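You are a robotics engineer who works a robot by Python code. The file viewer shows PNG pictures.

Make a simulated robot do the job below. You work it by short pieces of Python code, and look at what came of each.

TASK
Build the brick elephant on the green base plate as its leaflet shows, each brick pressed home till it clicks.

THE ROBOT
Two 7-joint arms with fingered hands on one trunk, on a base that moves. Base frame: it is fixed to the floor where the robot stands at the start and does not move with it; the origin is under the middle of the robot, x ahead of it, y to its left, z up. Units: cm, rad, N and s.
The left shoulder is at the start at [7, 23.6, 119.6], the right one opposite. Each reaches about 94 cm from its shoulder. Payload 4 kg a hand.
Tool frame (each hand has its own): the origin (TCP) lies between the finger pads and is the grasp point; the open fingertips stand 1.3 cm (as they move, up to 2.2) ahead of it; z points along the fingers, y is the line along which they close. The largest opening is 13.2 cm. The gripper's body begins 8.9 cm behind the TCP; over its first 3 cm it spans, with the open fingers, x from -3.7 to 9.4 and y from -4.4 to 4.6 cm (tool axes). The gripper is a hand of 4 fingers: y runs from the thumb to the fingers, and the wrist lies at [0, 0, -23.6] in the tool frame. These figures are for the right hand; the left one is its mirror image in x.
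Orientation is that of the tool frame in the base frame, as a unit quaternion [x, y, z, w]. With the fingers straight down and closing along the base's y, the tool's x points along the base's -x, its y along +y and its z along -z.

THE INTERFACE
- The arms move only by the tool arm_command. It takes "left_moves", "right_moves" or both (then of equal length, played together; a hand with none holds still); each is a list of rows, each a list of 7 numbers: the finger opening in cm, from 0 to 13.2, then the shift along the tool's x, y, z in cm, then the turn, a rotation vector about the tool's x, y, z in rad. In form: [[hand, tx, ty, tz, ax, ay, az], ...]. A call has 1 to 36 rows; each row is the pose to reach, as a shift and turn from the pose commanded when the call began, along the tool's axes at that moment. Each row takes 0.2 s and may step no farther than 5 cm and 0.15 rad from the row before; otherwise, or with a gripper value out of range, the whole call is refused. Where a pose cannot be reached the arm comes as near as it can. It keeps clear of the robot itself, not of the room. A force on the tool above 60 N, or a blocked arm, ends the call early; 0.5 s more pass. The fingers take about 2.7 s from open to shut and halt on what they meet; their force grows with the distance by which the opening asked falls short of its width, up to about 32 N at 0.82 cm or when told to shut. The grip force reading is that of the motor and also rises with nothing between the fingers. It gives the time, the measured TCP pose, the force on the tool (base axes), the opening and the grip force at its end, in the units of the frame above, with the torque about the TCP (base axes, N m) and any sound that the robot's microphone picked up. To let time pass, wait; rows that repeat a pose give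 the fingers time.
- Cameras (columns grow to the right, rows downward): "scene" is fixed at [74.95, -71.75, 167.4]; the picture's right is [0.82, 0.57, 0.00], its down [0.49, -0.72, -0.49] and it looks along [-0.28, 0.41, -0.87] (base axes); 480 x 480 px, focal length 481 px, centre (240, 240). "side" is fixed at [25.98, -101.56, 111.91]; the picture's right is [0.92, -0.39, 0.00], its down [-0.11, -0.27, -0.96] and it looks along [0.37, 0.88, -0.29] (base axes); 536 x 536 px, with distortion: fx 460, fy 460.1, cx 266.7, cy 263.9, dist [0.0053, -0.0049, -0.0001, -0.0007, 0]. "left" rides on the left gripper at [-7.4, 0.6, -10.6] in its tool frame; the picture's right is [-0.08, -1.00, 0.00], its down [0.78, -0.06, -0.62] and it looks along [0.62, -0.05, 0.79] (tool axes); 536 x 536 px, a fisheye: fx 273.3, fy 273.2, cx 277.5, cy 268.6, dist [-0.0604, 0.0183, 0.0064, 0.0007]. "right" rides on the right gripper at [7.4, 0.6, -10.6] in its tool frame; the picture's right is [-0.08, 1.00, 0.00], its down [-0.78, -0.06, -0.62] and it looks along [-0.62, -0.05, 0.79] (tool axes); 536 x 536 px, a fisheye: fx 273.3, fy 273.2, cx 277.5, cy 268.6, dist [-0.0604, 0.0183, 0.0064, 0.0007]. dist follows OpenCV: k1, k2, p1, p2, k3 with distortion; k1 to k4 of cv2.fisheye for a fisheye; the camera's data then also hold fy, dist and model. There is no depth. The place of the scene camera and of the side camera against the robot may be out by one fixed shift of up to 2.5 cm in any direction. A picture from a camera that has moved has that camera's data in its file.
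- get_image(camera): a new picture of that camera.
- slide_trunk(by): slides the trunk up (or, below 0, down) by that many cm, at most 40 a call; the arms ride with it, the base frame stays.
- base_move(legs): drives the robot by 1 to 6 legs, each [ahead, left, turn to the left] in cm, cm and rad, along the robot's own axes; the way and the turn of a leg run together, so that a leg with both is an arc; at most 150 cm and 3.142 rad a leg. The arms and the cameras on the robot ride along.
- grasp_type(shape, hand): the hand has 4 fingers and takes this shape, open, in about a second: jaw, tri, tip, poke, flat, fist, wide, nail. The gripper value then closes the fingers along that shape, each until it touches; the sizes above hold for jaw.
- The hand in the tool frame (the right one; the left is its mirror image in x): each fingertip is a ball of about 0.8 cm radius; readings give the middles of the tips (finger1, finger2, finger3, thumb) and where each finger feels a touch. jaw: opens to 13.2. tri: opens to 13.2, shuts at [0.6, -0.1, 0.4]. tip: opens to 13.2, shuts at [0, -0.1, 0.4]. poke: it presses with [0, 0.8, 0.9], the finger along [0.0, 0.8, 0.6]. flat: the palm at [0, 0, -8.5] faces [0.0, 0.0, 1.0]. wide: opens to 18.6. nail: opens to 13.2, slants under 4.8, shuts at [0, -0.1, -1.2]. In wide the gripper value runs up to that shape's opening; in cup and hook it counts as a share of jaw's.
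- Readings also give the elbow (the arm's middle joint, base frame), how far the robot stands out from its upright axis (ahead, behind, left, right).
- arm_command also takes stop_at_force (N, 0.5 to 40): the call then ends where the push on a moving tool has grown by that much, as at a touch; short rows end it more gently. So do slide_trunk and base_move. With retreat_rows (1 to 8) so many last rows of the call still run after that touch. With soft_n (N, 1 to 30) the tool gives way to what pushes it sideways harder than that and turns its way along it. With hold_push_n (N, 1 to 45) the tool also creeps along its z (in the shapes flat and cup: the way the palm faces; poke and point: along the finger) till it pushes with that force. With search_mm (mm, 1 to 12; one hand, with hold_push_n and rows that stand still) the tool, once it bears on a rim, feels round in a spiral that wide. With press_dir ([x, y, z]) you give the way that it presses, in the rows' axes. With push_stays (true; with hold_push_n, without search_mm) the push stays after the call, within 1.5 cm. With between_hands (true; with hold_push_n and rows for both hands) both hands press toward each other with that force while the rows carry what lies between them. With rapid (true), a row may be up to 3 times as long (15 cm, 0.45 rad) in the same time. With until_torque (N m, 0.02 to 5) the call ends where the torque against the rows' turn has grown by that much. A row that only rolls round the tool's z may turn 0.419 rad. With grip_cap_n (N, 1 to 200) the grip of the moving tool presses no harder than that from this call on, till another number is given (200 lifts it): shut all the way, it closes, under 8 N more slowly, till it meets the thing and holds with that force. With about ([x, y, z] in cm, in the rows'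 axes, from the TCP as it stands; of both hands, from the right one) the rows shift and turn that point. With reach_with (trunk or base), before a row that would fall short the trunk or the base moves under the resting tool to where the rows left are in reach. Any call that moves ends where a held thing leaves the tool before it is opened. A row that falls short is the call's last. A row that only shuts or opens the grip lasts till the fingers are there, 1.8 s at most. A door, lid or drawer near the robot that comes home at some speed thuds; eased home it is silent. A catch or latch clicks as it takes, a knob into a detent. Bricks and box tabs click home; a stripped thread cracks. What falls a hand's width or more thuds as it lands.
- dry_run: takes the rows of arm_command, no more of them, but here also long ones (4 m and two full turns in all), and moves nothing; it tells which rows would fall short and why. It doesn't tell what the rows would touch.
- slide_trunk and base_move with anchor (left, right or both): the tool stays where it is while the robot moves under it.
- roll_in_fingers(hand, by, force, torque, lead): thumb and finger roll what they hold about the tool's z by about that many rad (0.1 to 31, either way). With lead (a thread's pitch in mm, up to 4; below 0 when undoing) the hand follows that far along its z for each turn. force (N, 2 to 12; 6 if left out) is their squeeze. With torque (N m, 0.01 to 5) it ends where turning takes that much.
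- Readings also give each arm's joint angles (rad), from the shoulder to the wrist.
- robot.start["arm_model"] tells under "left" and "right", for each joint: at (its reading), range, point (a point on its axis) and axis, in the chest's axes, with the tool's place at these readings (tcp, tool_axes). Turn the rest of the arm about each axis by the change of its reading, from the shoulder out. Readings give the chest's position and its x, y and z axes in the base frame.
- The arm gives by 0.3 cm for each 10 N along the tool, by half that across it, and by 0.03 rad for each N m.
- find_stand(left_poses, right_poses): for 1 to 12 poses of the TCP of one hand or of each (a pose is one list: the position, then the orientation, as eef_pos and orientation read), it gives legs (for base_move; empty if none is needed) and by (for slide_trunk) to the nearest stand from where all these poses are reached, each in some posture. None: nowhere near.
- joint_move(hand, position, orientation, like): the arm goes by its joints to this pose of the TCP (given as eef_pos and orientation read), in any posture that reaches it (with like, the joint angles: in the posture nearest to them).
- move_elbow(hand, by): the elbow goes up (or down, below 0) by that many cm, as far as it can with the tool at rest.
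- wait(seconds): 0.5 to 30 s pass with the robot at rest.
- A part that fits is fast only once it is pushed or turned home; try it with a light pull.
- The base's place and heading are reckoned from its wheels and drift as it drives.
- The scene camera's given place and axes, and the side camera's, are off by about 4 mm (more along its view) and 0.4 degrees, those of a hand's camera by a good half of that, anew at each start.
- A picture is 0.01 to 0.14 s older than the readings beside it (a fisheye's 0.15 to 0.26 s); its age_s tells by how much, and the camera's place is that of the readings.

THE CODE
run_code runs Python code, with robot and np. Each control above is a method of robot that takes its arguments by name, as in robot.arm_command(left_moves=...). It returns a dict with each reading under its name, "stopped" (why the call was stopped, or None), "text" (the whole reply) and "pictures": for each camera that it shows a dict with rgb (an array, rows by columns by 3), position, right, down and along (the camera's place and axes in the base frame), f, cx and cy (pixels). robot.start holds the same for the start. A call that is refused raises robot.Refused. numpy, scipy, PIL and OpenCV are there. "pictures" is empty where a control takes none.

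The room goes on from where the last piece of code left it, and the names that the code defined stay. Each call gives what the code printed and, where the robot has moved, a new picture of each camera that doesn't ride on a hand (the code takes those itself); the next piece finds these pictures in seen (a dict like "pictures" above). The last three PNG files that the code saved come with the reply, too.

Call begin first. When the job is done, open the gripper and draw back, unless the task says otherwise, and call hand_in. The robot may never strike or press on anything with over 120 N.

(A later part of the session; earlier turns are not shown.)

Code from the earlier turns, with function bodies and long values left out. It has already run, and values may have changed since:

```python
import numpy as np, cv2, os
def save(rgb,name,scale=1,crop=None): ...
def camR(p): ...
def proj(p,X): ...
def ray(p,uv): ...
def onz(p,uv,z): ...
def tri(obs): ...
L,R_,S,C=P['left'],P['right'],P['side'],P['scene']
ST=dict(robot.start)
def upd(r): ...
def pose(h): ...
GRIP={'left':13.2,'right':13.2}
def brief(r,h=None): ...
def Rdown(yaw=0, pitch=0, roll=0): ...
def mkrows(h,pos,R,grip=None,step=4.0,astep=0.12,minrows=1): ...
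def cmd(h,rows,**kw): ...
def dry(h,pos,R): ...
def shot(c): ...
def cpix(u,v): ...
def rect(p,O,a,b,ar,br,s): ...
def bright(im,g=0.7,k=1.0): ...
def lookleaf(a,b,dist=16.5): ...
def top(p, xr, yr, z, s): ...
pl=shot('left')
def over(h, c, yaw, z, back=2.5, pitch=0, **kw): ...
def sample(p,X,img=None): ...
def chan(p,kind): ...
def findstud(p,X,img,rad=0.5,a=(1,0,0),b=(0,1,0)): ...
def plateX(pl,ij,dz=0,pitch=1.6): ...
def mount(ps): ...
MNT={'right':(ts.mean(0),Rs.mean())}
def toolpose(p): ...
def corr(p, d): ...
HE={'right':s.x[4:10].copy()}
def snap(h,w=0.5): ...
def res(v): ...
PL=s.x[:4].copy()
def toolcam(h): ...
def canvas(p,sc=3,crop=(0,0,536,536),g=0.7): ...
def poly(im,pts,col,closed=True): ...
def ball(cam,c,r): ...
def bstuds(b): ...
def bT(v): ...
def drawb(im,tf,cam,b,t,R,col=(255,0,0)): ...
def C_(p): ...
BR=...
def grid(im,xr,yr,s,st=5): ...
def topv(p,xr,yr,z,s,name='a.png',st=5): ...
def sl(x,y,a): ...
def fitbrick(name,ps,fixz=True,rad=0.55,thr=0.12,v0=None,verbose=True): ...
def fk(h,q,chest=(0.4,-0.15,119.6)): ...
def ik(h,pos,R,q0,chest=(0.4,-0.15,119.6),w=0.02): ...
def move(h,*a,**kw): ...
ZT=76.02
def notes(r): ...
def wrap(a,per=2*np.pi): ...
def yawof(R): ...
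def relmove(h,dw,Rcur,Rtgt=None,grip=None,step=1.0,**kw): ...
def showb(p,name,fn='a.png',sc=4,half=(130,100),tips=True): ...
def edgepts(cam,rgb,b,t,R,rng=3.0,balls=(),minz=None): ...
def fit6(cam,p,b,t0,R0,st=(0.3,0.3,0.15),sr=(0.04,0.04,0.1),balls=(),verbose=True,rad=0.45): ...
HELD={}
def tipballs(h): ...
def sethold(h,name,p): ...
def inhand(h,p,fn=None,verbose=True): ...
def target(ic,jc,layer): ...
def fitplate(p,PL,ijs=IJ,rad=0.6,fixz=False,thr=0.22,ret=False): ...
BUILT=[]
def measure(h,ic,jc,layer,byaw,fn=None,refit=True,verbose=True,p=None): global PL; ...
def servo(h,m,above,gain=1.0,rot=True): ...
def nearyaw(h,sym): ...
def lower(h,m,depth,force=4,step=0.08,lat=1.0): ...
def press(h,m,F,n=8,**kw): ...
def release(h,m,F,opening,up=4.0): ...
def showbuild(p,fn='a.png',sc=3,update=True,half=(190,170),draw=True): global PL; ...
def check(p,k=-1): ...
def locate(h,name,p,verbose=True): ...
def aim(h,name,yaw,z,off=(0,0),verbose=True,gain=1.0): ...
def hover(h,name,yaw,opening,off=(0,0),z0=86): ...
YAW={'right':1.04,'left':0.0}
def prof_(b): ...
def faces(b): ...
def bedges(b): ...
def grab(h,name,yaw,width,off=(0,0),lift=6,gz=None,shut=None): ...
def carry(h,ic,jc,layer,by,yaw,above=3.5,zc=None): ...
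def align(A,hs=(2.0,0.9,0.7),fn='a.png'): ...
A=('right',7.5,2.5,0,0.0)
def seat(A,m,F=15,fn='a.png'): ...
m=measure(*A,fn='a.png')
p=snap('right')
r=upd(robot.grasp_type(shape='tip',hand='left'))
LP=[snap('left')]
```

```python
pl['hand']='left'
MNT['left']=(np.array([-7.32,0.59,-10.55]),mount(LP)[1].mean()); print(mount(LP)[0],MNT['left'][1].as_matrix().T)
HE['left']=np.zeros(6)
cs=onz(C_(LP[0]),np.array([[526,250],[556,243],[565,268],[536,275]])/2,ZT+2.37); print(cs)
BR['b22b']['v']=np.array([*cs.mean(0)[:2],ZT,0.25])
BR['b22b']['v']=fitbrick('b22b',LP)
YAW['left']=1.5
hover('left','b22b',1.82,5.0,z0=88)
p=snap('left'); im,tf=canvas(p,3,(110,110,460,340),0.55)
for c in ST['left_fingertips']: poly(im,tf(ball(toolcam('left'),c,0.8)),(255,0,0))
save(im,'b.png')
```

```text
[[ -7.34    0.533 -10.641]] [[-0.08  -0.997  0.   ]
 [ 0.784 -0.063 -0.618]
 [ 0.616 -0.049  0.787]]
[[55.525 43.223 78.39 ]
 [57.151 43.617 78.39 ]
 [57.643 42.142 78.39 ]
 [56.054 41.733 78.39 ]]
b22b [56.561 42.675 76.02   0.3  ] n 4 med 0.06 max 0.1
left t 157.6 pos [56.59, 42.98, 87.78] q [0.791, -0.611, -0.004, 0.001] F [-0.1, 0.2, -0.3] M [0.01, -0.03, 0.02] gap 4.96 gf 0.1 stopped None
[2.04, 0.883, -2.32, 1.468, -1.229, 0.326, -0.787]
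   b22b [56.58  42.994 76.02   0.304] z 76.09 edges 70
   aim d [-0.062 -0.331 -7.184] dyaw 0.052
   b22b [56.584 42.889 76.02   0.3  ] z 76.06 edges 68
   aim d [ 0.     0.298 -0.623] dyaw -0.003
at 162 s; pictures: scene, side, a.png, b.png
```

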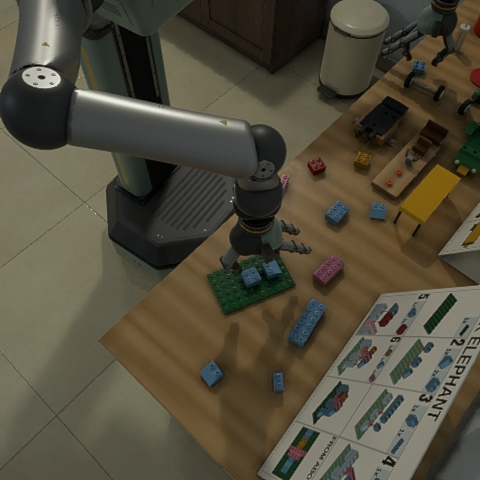

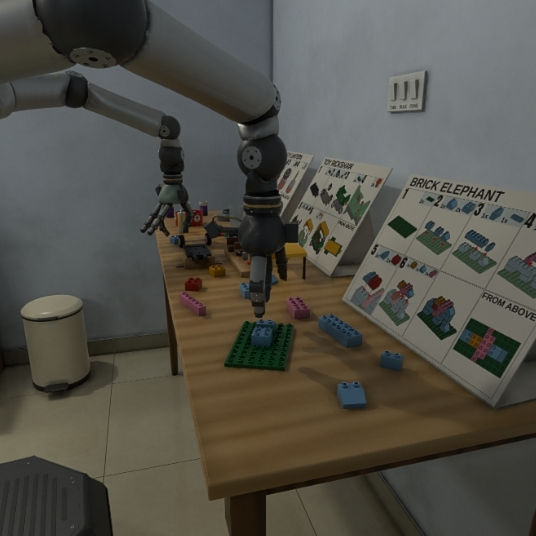

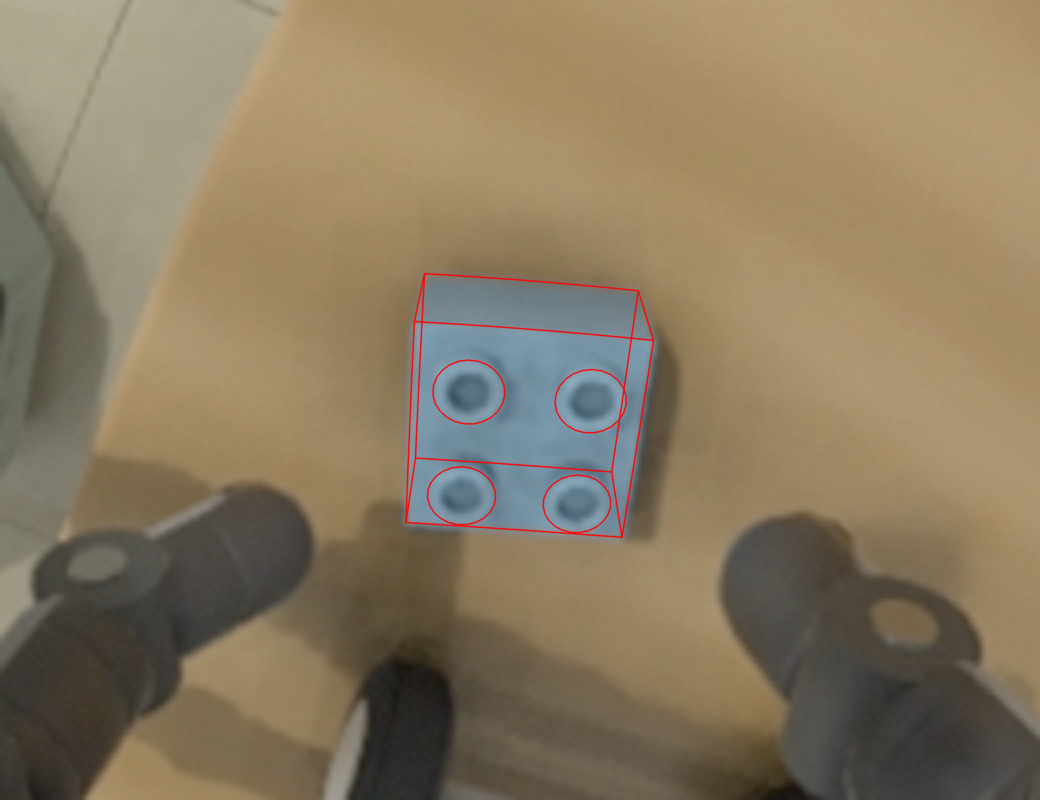

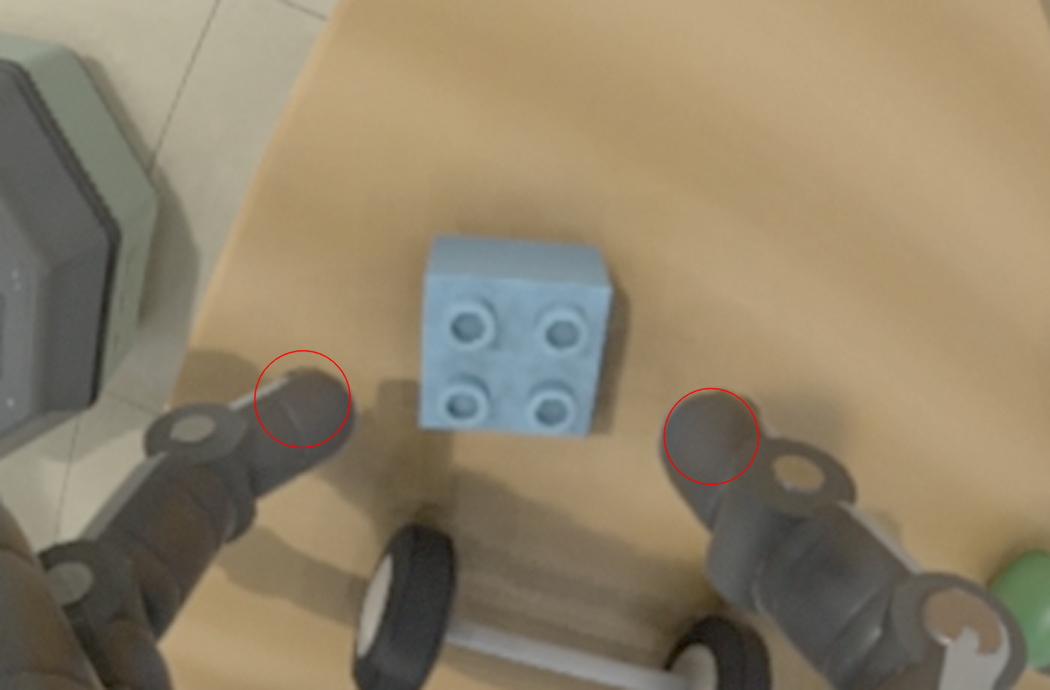

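```python
HE['left']=np.array([-0.3,-0.03,0.0,0,0,0])
aim('left','b22b',1.87,ZT+3.6)
grab('left','b22b',1.87,3.2,lift=8,gz=1.8)
```

```text
b22b [56.397 43.267 76.02   0.302] z 76.02 edges 67
   aim d [-0.019  0.37  -0.417] dyaw -0.002
   b22b [56.622 43.179 76.02   0.3  ] z 76.13 edges 66
   aim d [-0.007 -0.07  -1.145] dyaw -0.004
   b22b [56.485 43.314 76.02   0.303] z 76.1 edges 65
   aim d [ 0.006  0.019 -0.647] dyaw -0.0
  grip point in tool [-0.026  0.034  1.882] F [0.19, -0.43, 0.12]
left t 168.9 pos [56.56, 43.09, 77.81] q [0.804, -0.595, 0.001, 0.001] F [0.4, 0.1, 0.5] M [0.01, 0.03, -0.02] gap 2.83 gf 28.8 stopped None
  >> left_touch: [-, [0.03, 1.53, 0.43], -, [-0.05, -1.67, 0.29]]
[[-2.32, 7.85, 0.33], [-0.03, 1.95, 0.41], [2.19, 7.97, 0.37], [-0.08, -2.25, 0.3]]
left t 171.2 pos [56.51, 43.08, 86.14] q [0.804, -0.595, 0.001, 0.001] F [0.9, 0.2, 0.0] M [0.04, -0.02, 0.01] gap 2.83 gf 28.3 stopped None
  fit6 t [-0.015 -0.253  1.868] drot [ 0.026 -0.015 -0.005] studs 4 edges 46 rms 0.74 sd [0.02  0.006 0.035 0.008 0.007 0.005]
  in hand: up axis in tool [ 0.014  0.024 -1.   ] x axis [-0.011 -1.    -0.024]
at 172 s; pictures: scene, side, a.png
```

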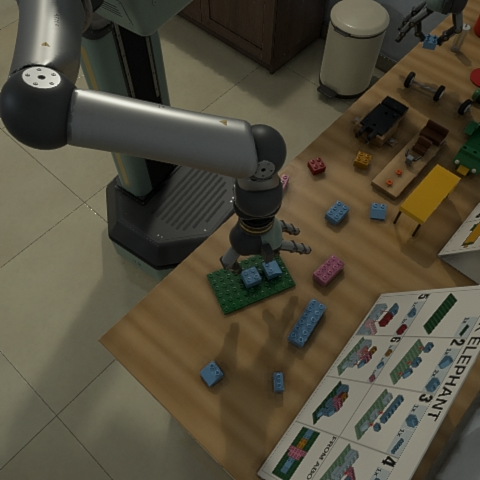

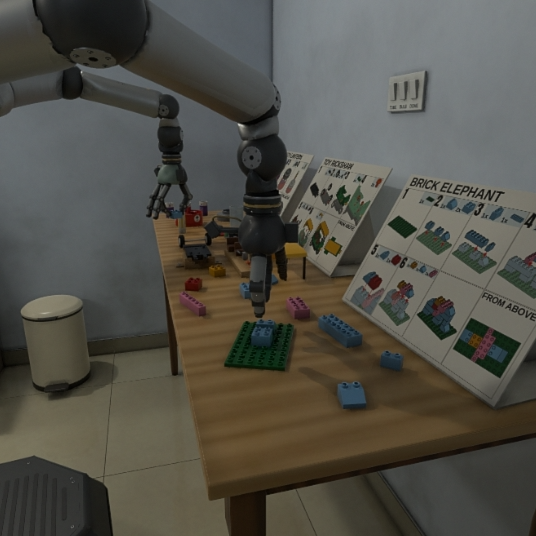

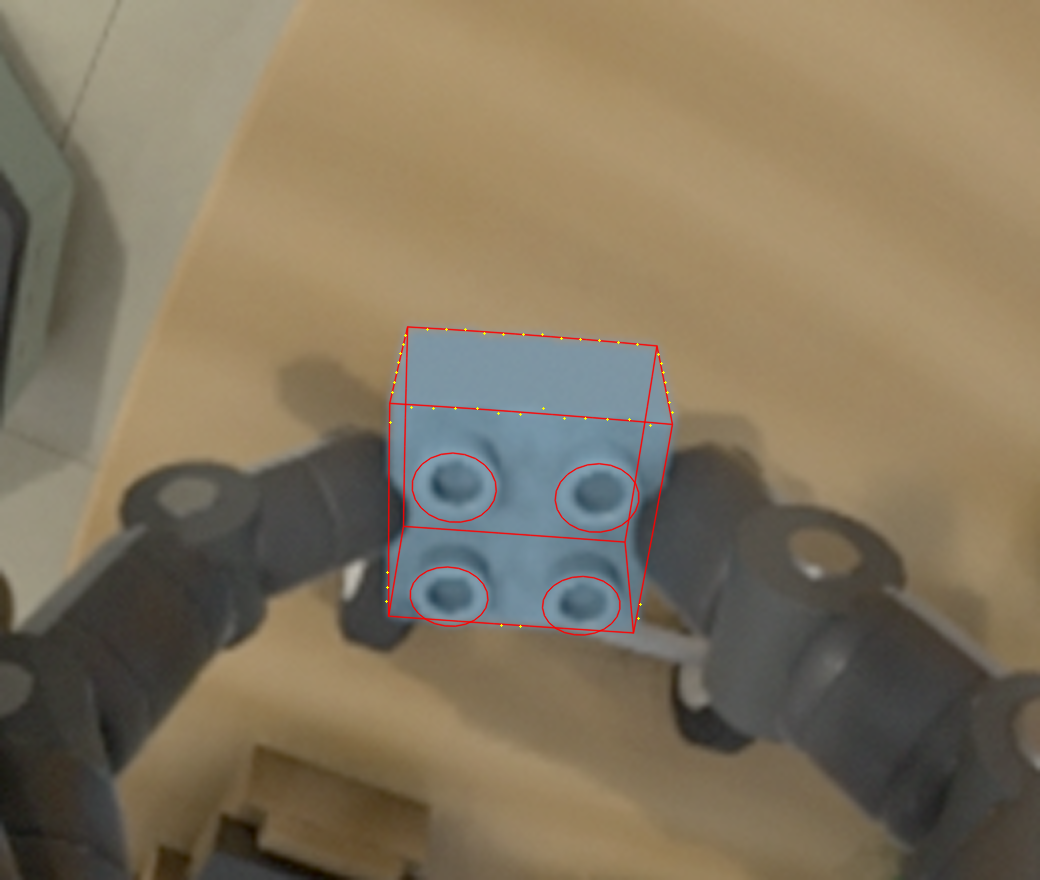

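```python
move('right',[54,-35,92],Rdown(-0.3)); move('right',[52,-55,93],Rdown(0.3)); YAW['right']=0.3
move('left',[56.5,43,94],Rdown(1.87))
move('left',[54,5,94],Rdown(2.0))
dry('left',[55.5,-19,94],Rdown(2.08)); dry('left',[55.5,-19,77.8],Rdown(2.08))
```

```text
right t 173.1 pos [53.96, -35.24, 91.86] q [0.151, 0.988, 0.002, 0.002] F [-0.1, 0.7, 0.2] M [0.02, 0.0, 0.0] gap 4.62 gf 0.0 stopped None
  >> left_touch: [-, [-0.01, 1.55, 0.4], -, [-0.01, -1.72, 0.26]]
right t 174.9 pos [52.11, -55.02, 92.9] q [-0.151, 0.989, 0.0, 0.003] F [0.2, -0.4, -0.4] M [-0.02, -0.01, -0.01] gap 4.62 gf 0.0 stopped None
  >> left_touch: [-, [0.01, 1.54, 0.43], -, [0.07, -1.63, 0.31]]
left t 176.6 pos [56.72, 42.96, 93.96] q [0.806, -0.591, 0.0, -0.001] F [-0.2, -0.7, 0.2] M [-0.01, 0.0, 0.0] gap 2.83 gf 28.8 stopped None
  >> left_touch: [-, [0.03, 1.48, 0.48], -, [0.01, -1.78, 0.31]]
left t 179.2 pos [53.52, 5.09, 94.04] q [0.841, -0.541, 0.001, 0.002] F [0.2, 1.0, -0.6] M [-0.02, -0.02, 0.02] gap 2.83 gf 28.4 stopped None
  >> left_touch: [-, [0.02, 1.53, 0.4], -, [0.02, -1.69, 0.35]]
left hand would fall short: row 4 (row 4: joint 2 at its end (1 is at the shoulder); short by 4.0 cm and 0.017 rad; no clear posture reaches the last pose from here; it does with the base 10.0 cm ahead and 0.0 to the left; it does with the tool turned by [-0.07, -0.244, 0.0] rad about the base axes; with reach_with the robot looks for a place from which the rows are in reach)
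left fingertips at the last pose, as now bent (base frame): [[47.7, -20.8, 93.5], [53.9, -19.9, 93.5], [49.9, -24.8, 93.5], [57.6, -17.9, 93.6]]
left hand would fall short: row 4 (row 4: joint 2 at its end (1 is at the shoulder); short by 4.8 cm and 0.017 rad; no clear posture reaches the last pose from here; it does with the base 10.0 cm ahead and 0.0 to the left; it does with the tool turned by [-0.07, -0.244, 0.0] rad about the base axes; with reach_with the robot looks for a place from which the rows are in reach)
left fingertips at the last pose, as now bent (base frame): [[47.7, -20.7, 77.3], [53.9, -19.9, 77.3], [49.9, -24.8, 77.3], [57.6, -17.8, 77.4]]
at 179 s; pictures: scene, side
```

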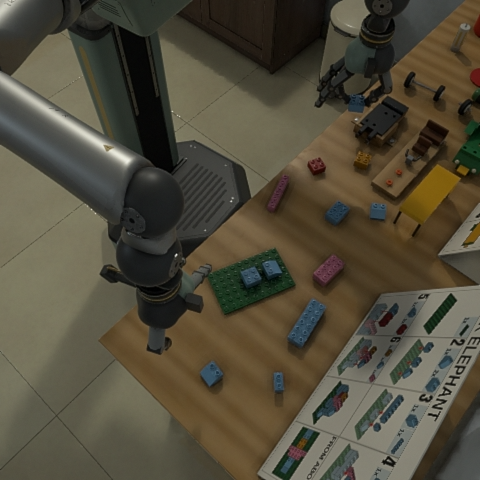

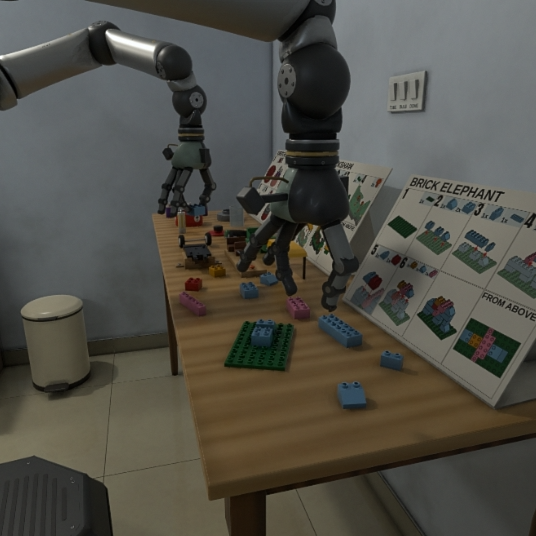

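```python
r=dry('left',[54,-10,94],Rdown(3.14)); r2=dry('left',[54,-10,77.8],Rdown(3.14))
if 'every row' in r['text'] and 'every row' in r2['text']:
    move('left',[54,-10,92],Rdown(3.14)); YAW['left']=3.14
    move('left',[54,-10,80.5],Rdown(3.14),step=2)
    p=snap('left'); save(bright(p['rgb']),'a.png',2); print(ST['left_joint angles'])
```

```text
every row is in reach
left fingertips at the last pose, as now bent (base frame): [[51.8, -17.8, 93.5], [54.1, -11.9, 93.5], [56.4, -17.8, 93.5], [54.1, -7.7, 93.6]]
every row is in reach
left fingertips at the last pose, as now bent (base frame): [[51.8, -17.7, 77.3], [54.1, -11.9, 77.3], [56.4, -17.8, 77.3], [54.1, -7.7, 77.4]]
left t 181.8 pos [53.95, -10.24, 91.81] q [1.0, -0.005, 0.0, -0.002] F [0.3, 0.2, 0.2] M [0.05, 0.01, 0.01] gap 2.83 gf 28.4 stopped None
  >> left_touch: [-, [0.0, 1.4, 0.34], -, [-0.03, -1.76, 0.34]]
left t 184.0 pos [54.1, -9.66, 80.6] q [1.0, 0.001, 0.001, 0.001] F [-0.7, 0.5, 0.5] M [-0.01, 0.03, 0.02] gap 2.83 gf 28.5 stopped None
  >> left_touch: [-, [0.02, 1.49, 0.46], -, [-0.02, -1.67, 0.3]]
[1.721, -0.188, -2.051, 1.182, -1.141, 0.319, 1.407]
at 185 s; pictures: scene, side, a.png
```

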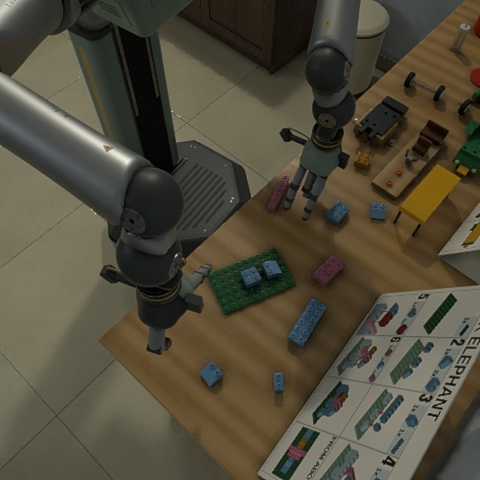

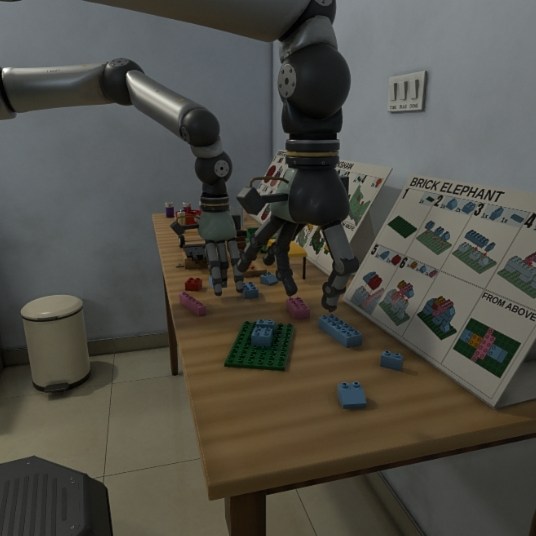

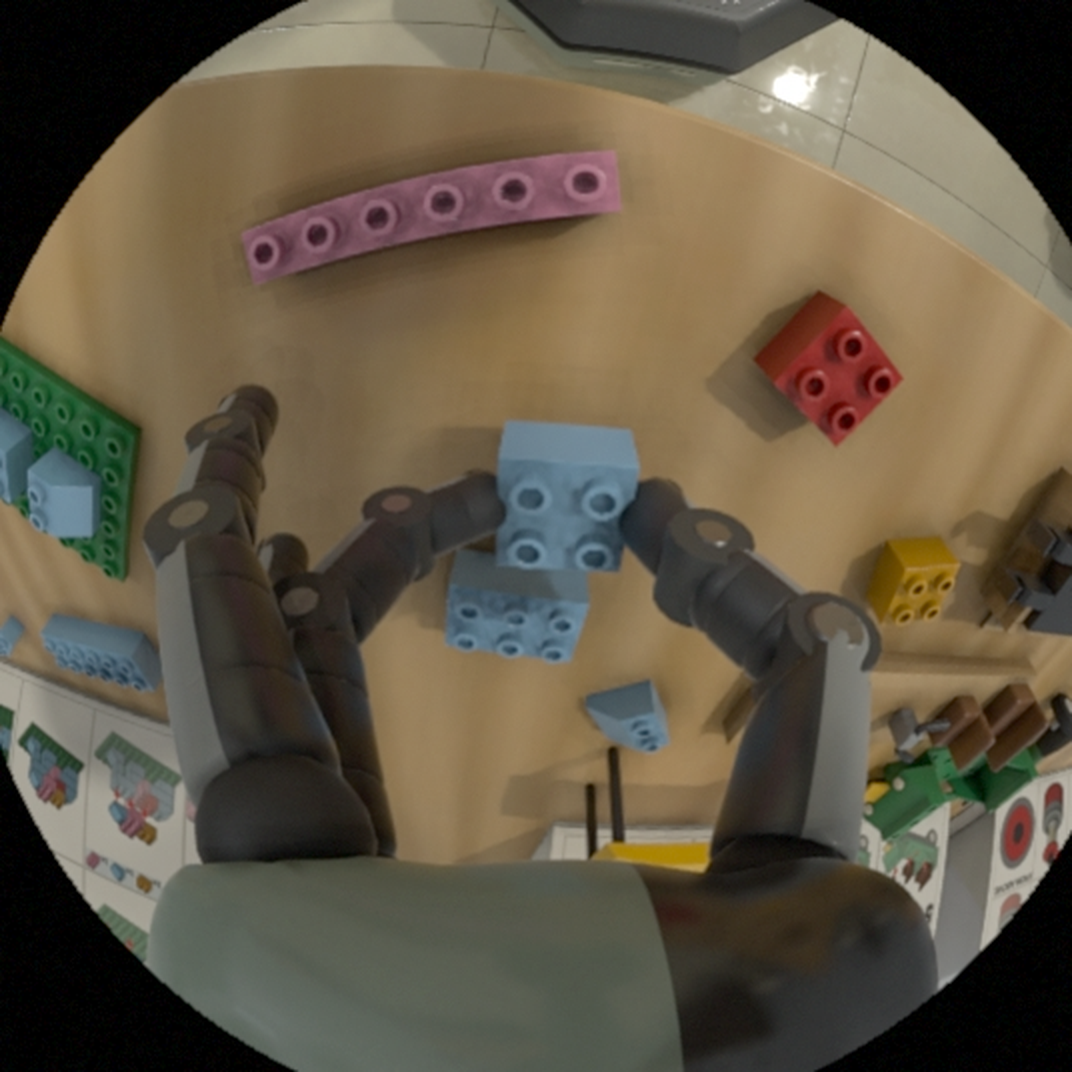

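```python
def setdown(h,opening,up=8):
    p0,R0=pose(h); z=ZT+HELD[h]['t'][2]
    relmove(h,np.array([0,0,z+0.6-p0[2]]),R0,step=0.7)
    r=cmd(h,[[GRIP[h],*R0.inv().apply([0,0,-0.1*(k+1)]),0,0,0] for k in range(12)],stop_at_force=2.5); brief(r,h)
    p1,R1=pose(h); t=p1+R1.apply(HELD[h]['t']); x=(R1*HELD[h]['R']).apply([1,0,0])
    BR[HELD[h]['name']]['v']=np.array([t[0],t[1],ZT,np.arctan2(x[1],x[0])])
    r=cmd(h,[[opening,0,0,0,0,0,0]]*2); notes(r)
    r=relmove(h,np.array([0,0,up]),R0,step=1); brief(r,h); notes(r)
setdown('left',4.8)
move('left',[56,-8,93],Rdown(3.14))
move('left',[64,2,97],Rdown(3.14))
pa=snap('left'); topv(pa,(42,82),(-25,25),78.4,24,'a.png')
save(bright(pa['rgb']),'b.png',2)
move('left',[55,30,103],Rdown(2.2)); YAW['left']=2.2
```

```text
left t 188.0 pos [54.07, -9.69, 77.95] q [1.0, 0.0, 0.001, 0.001] F [0.0, 0.3, 0.1] M [0.02, -0.01, -0.02] gap 2.84 gf 29.1 stopped stopped in row 9 (left hand): the force on the tool changed by as much as was asked; the commanded pose now lies on the row's line, as far along as the tool got
left t 191.7 pos [54.07, -9.78, 85.93] q [1.0, 0.0, 0.002, 0.001] F [-1.9, 0.5, 0.1] M [0.02, -0.02, 0.0] gap 4.8 gf 0.0 stopped None
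left t 193.2 pos [55.9, -8.06, 93.21] q [1.0, 0.0, 0.001, 0.001] F [-0.1, -0.1, -0.1] M [0.02, -0.03, 0.0] gap 4.8 gf 0.0 stopped None
left t 194.5 pos [63.99, 2.21, 97.14] q [1.0, 0.0, -0.003, -0.002] F [-0.3, -0.1, -0.5] M [-0.03, -0.01, 0.01] gap 4.8 gf 0.0 stopped None
left t 197.1 pos [55.21, 29.42, 102.72] q [0.892, -0.453, 0.0, 0.002] F [-0.9, 0.6, 0.2] M [-0.02, -0.02, -0.01] gap 4.8 gf 0.1 stopped None
at 197 s; pictures: scene, side, a.png, b.png
```

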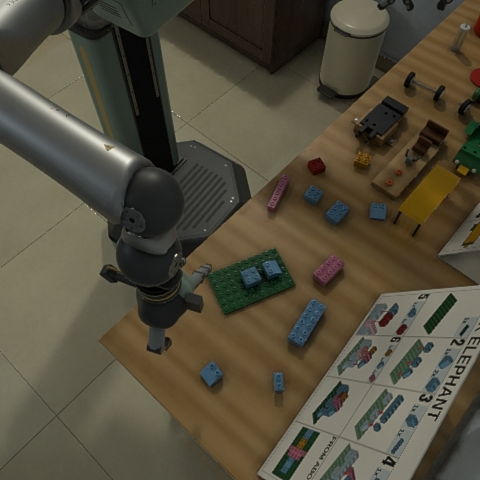

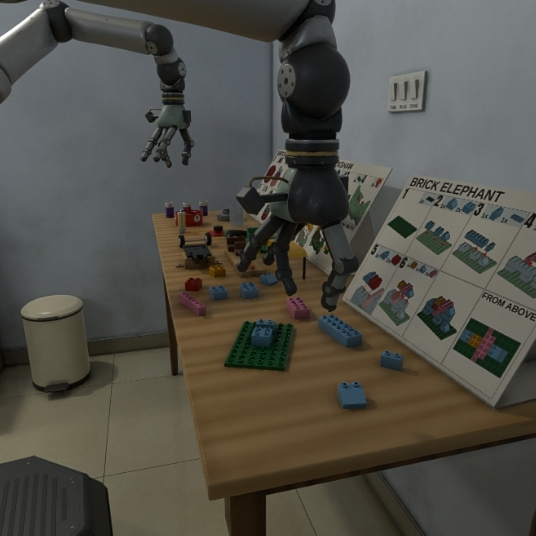

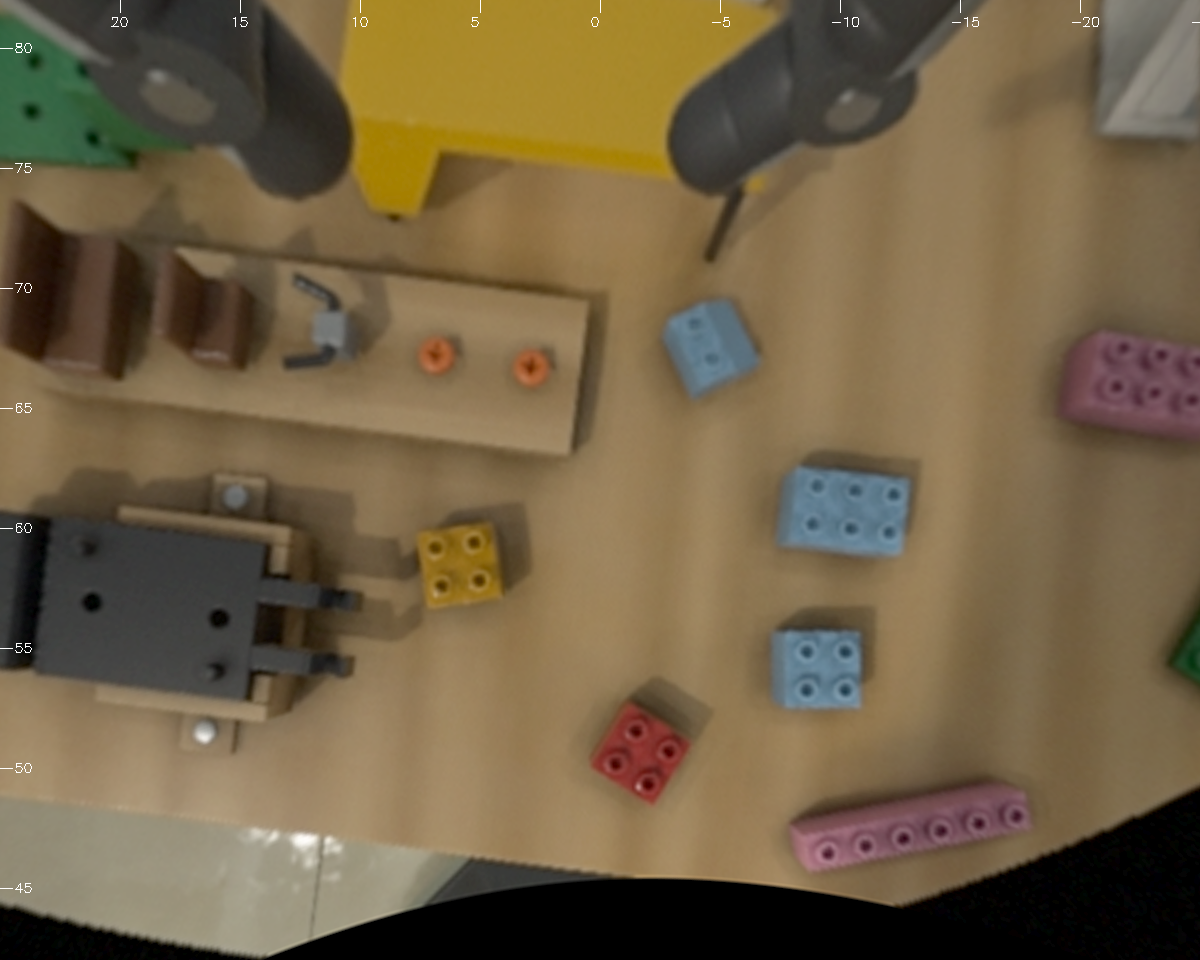

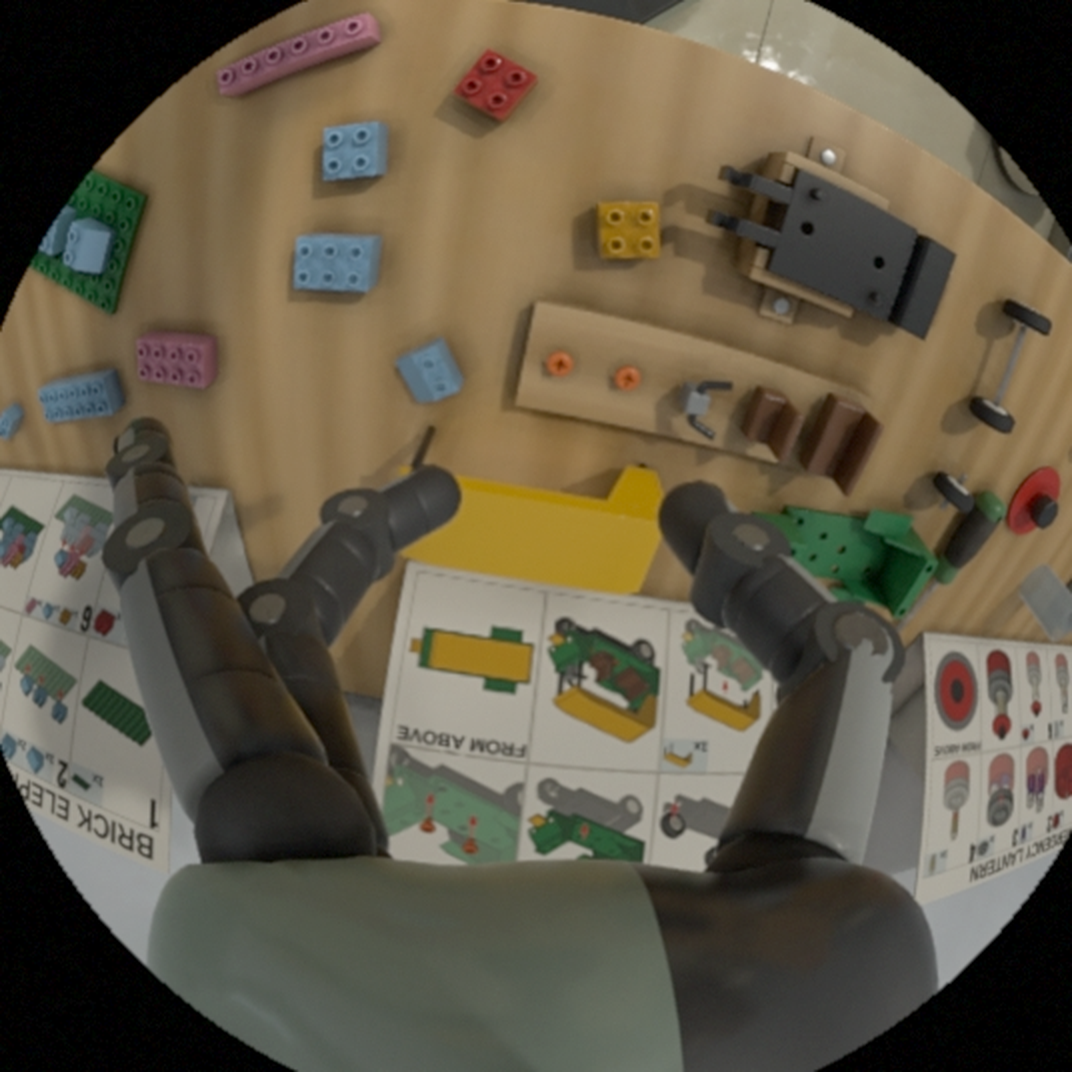

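```python
for k in ('b22b','red','yel','b23','s3'):
    if k=='yel': BR[k]['v']=np.array([58.5,5.9,ZT,0.15])
    if k=='red': BR[k]['v']=np.array([50.5,-1.7,ZT,1.03])
    if k=='b22b': BR[k]['v']=np.array([54.05,-9.4,ZT,0.])
    BR[k]['v']=fitbrick(k,[pa],rad=0.7)
move('right',[54,-35,90],Rdown(1.3)); YAW['right']=1.3
hover('right','b22b',3.14,4.6,z0=88)
```

```text
b22b [54.049 -9.408 76.02  -0.001] n 4 med 0.02 max 0.08
red [50.432 -1.739 76.02   1.011] n 4 med 0.03 max 0.11
yel [58.501  5.963 76.02   0.146] n 4 med 0.09 max 0.17
b23 [ 60.791 -10.546  76.02    1.458] n 6 med 0.02 max 0.1
s3 [68.15  -5.006 76.02  -1.114] n 2 med 0.04 max 0.06
right t 199.5 pos [53.82, -34.7, 89.83] q [-0.603, 0.798, -0.001, -0.002] F [-0.7, -0.1, -0.5] M [-0.02, -0.01, -0.01] gap 4.62 gf 0.0 stopped None
right t 204.1 pos [54.17, -9.5, 88.14] q [1.0, -0.001, -0.001, 0.001] F [-0.5, -0.9, 0.1] M [-0.01, -0.02, 0.0] gap 4.62 gf 0.1 stopped None
[2.037, 0.283, -2.208, 1.705, -1.025, 0.375, -1.756]
   b22b [54.428 -9.614 76.02   0.003] z 76.02 edges 70
   aim d [ 0.034 -0.186 -7.523] dyaw 0.006
   b22b [54.233 -9.593 76.02   0.004] z 75.95 edges 68
   aim d [ 0.154 -0.201 -0.275] dyaw -0.003
at 208 s; pictures: scene, side, a.png
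```

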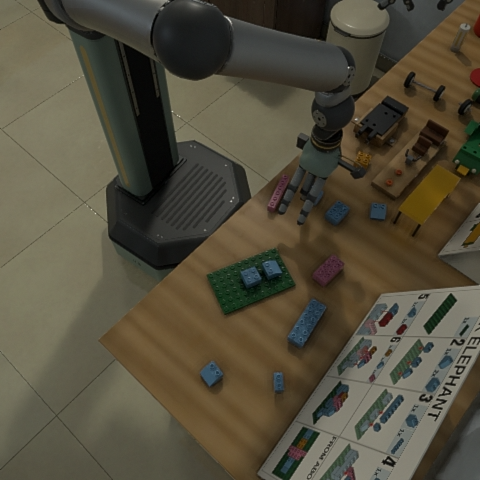

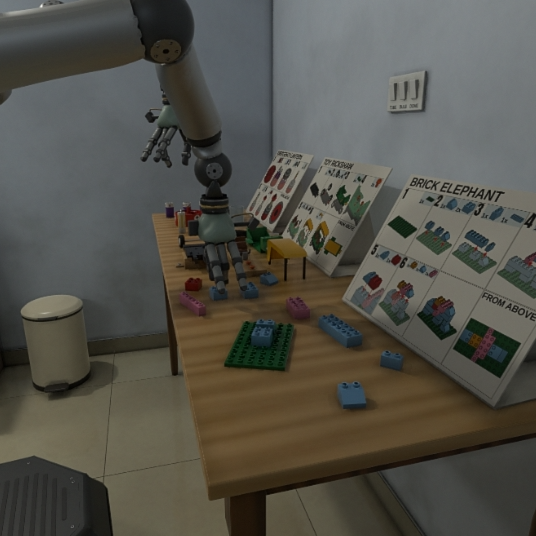

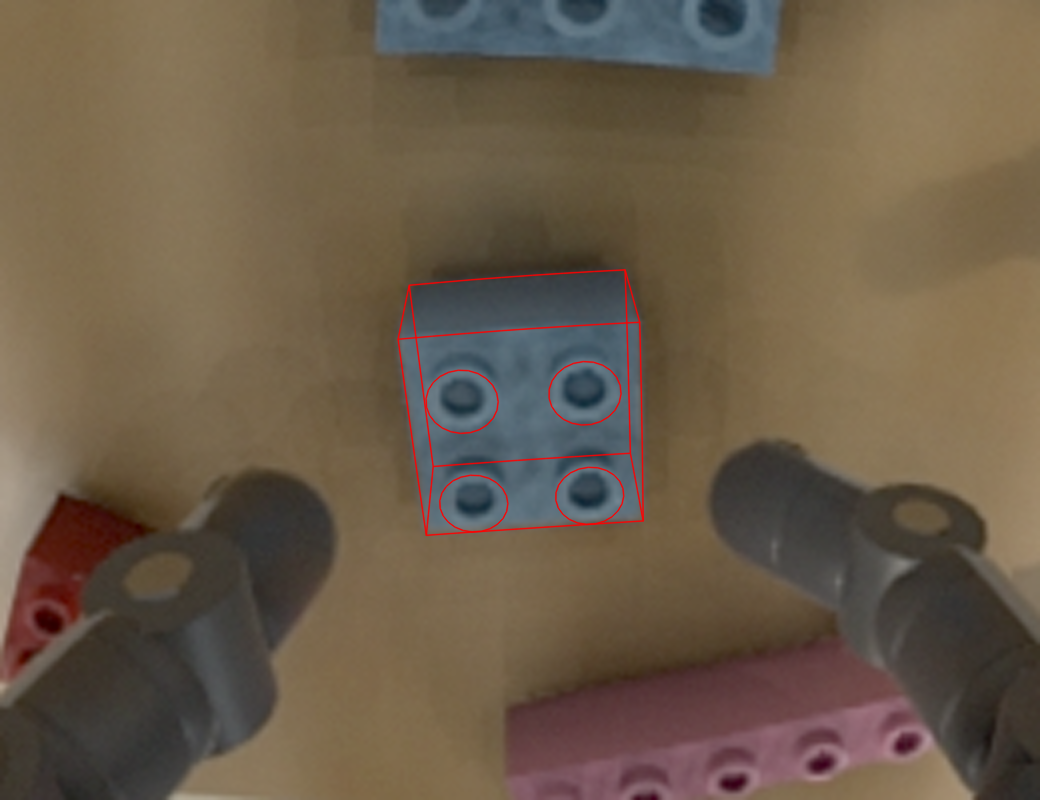

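```python
grab('right','b22b',3.14,3.2,lift=7)
carry('right',0.5,2.5,0,0,PL[3])
by=nearyaw('right',np.pi/2); A=('right',0.5,2.5,0,by)
m=align(A)
```

```text
b22b [54.255 -9.511 76.02   0.001] z 75.92 edges 66
   aim d [ 0.029 -0.037 -1.491] dyaw -0.004
   b22b [54.294 -9.579 76.02   0.002] z 75.88 edges 65
   aim d [-0.043  0.019 -0.639] dyaw 0.004
  grip point in tool [0.037 0.006 2.043] F [-0.21, 0.27, 0.0]
right t 212.7 pos [54.07, -9.63, 77.94] q [1.0, -0.001, 0.0, 0.002] F [-0.2, 0.4, 0.3] M [-0.02, 0.03, 0.01] gap 2.99 gf 32.0 stopped None
  >> right_touch: [-, [-0.03, 1.65, 0.4], -, [0.02, -1.53, 0.23]]
[[2.36, 8.1, 0.31], [0.0, 1.99, 0.41], [-2.3, 8.35, 0.11], [0.0, -2.15, 0.14]]
right t 214.5 pos [54.02, -9.87, 85.04] q [1.0, -0.001, 0.001, 0.001] F [-0.3, -0.9, 0.3] M [0.02, 0.02, 0.0] gap 2.99 gf 32.1 stopped None
  fit6 t [-0.031 -0.031  2.06 ] drot [ 0.019 -0.005  0.007] studs 4 edges 44 rms 0.46 sd [0.018 0.006 0.03  0.008 0.006 0.005]
  in hand: up axis in tool [ 0.003  0.021 -1.   ] x axis [ 1.    -0.     0.003]
right t 220.9 pos [50.9, -40.33, 83.92] q [-0.49, 0.872, 0.001, 0.002] F [0.4, 0.2, -0.4] M [-0.01, -0.01, 0.01] gap 2.98 gf 31.6 stopped None
  >> right_touch: [-, [0.02, 1.53, 0.32], -, [-0.01, -1.69, 0.34]]
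[1.955, 1.044, -2.19, 1.737, -1.257, 0.14, -0.368]
  err(i,j,z) [0.064 0.022 5.417] rot [-0.021 -0.002  0.007] | plate [-0.02  -0.106  0.064 -0.001] 23 0.09 | in hand [ 0.01  -0.024  2.018] F [0.29, -0.08, 0.06]
  err(i,j,z) [0.014 0.003 2.024] rot [0.003 0.002 0.   ] | plate [-0.06  -0.038 -0.083 -0.002] 25 0.14 | in hand [ 0.028 -0.025  2.001] F [0.08, 0.33, 0.05]
  err(i,j,z) [ 0.005 -0.081  0.877] rot [ 0.     0.004 -0.   ] | plate [-0.006  0.023  0.028 -0.   ] 25 0.11 | in hand [ 0.03  -0.028  1.998] F [0.01, -0.08, -0.03]
  err(i,j,z) [-0.059  0.019  0.694] rot [0.002 0.004 0.001] | plate [ 0.149 -0.219  0.111 -0.003] 27 0.12 | in hand [ 0.022 -0.028  2.004] F [-0.52, -0.18, -0.25]
at 225 s; pictures: scene, side, a.png
```

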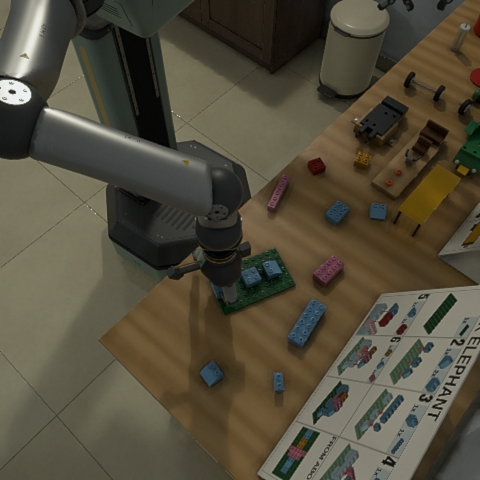

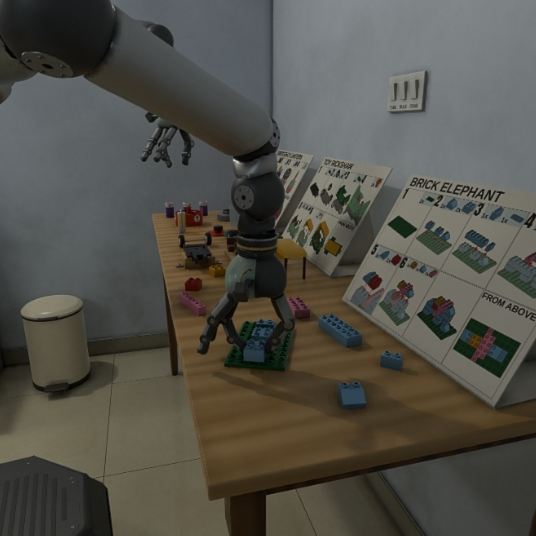

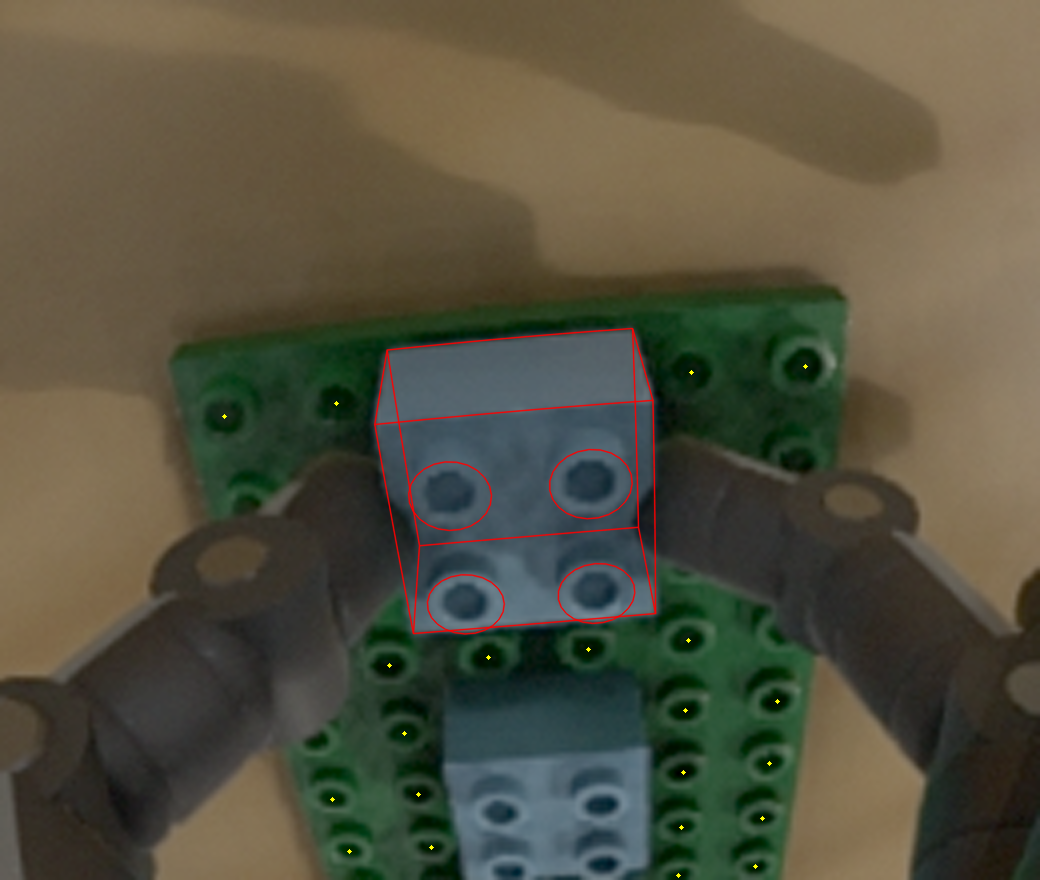

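```python
def seat(A,m,F=16,fn='a.png'):
    h=A[0]
    lower(h,m,m['err'][2]+0.25)
    m=measure(*A,fn=fn)
    if m['err'][2]>0.5 or np.linalg.norm(m['err'][:2])>0.13: print('NOT ENTERED?'); return m,None
    r=press(h,m,F)
    m=measure(*A,fn=fn)
    return m,r.get('heard')
def release(h,m,opening,up=4.0):
    Rt=m['q']['Rt']; F=ST[h+'_mean force'][2]
    for k in range(5):
        if F<4: break
        r=cmd(h,[[GRIP[h],*Rt.inv().apply([0,0,max(0.08,(F-2)*0.03)]),0,0,0]]); F=r[h+'_contact_force'][2]; print('  eased F',r[h+'_contact_force'])
    r=cmd(h,[[opening,0,0,0,0,0,0]]*2); print('  open F',r[h+'_contact_force'],r[h+'_finger_gap']); notes(r)
    r=relmove(h,np.array([0,0,up]),Rt,step=0.7); notes(r); brief(r,h)
def finish(A,m,opening,up=4.0):
    release(A[0],m,opening,up); BUILT.append((HELD[A[0]]['name'],*A[1:]))
    p=snap(A[0]); showbuild(p,'b.png'); check(p); return p
m,heard=seat(A,m); print(heard)
if heard and 'click' in str(heard): finish(A,m,4.5)
```

```text
right t 227.7 pos [50.96, -40.39, 78.92] q [-0.488, 0.873, 0.01, -0.004] F [0.7, 0.1, 1.1] M [-0.02, -0.04, 0.0] gap 2.99 gf 31.9 stopped stopped in row 9 (right hand): the force on the tool changed by as much as was asked; the commanded pose now lies on the row's line, as far along as the tool got
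  >> right_touch: [-, [-0.01, 1.48, 0.24], -, [-0.04, -1.61, 0.27]]
  >> stopped in row 9 (right hand): the force on the tool changed by as much as was asked; the commanded pose now lies on the row's line, as far along as the tool got
  err(i,j,z) [ 0.059 -0.017  0.274] rot [0.004 0.01  0.001] | plate [ 0.054 -0.126  0.001 -0.003] 27 0.09 | in hand [ 0.022 -0.045  2.01 ] F [0.2, 0.37, 0.61]
right t 230.1 pos [50.88, -40.37, 78.51] q [-0.487, 0.873, 0.006, -0.001] F [-2.5, -2.3, 15.6] M [-0.06, -0.1, -0.01] gap 3.03 gf 32.2 stopped None
  >> right_touch: [-, [-0.03, 1.49, 0.33], -, [0.04, -1.69, 0.22]]
  >> heard: click
  mean F [-1.06, -2.12, 12.79]
  err(i,j,z) [ 0.078 -0.02  -0.079] rot [0.001 0.001 0.002] | plate [ 0.077 -0.05   0.068 -0.002] 27 0.11 | in hand [ 0.032 -0.036  1.924] F [-1.73, -2.54, 14.57]
click
  eased F [0.7, -0.6, 7.7]
  eased F [0.2, 0.9, 2.2]
  open F [-0.9, 0.4, -0.4] 4.56
right t 234.6 pos [50.93, -40.28, 82.33] q [-0.488, 0.873, 0.009, -0.002] F [0.5, 0.1, 0.8] M [0.02, -0.02, 0.01] gap 4.56 gf 0.1 stopped None
  plate [ 54.179 -34.955  77.045   1.024] [ 0.02  -0.061  0.054 -0.001] 34 0.1
  check b22b [ 0.02  -0.016  0.008] [ 0.001 -0.001 -0.001]
at 235 s; pictures: scene, side, a.png, b.png
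```

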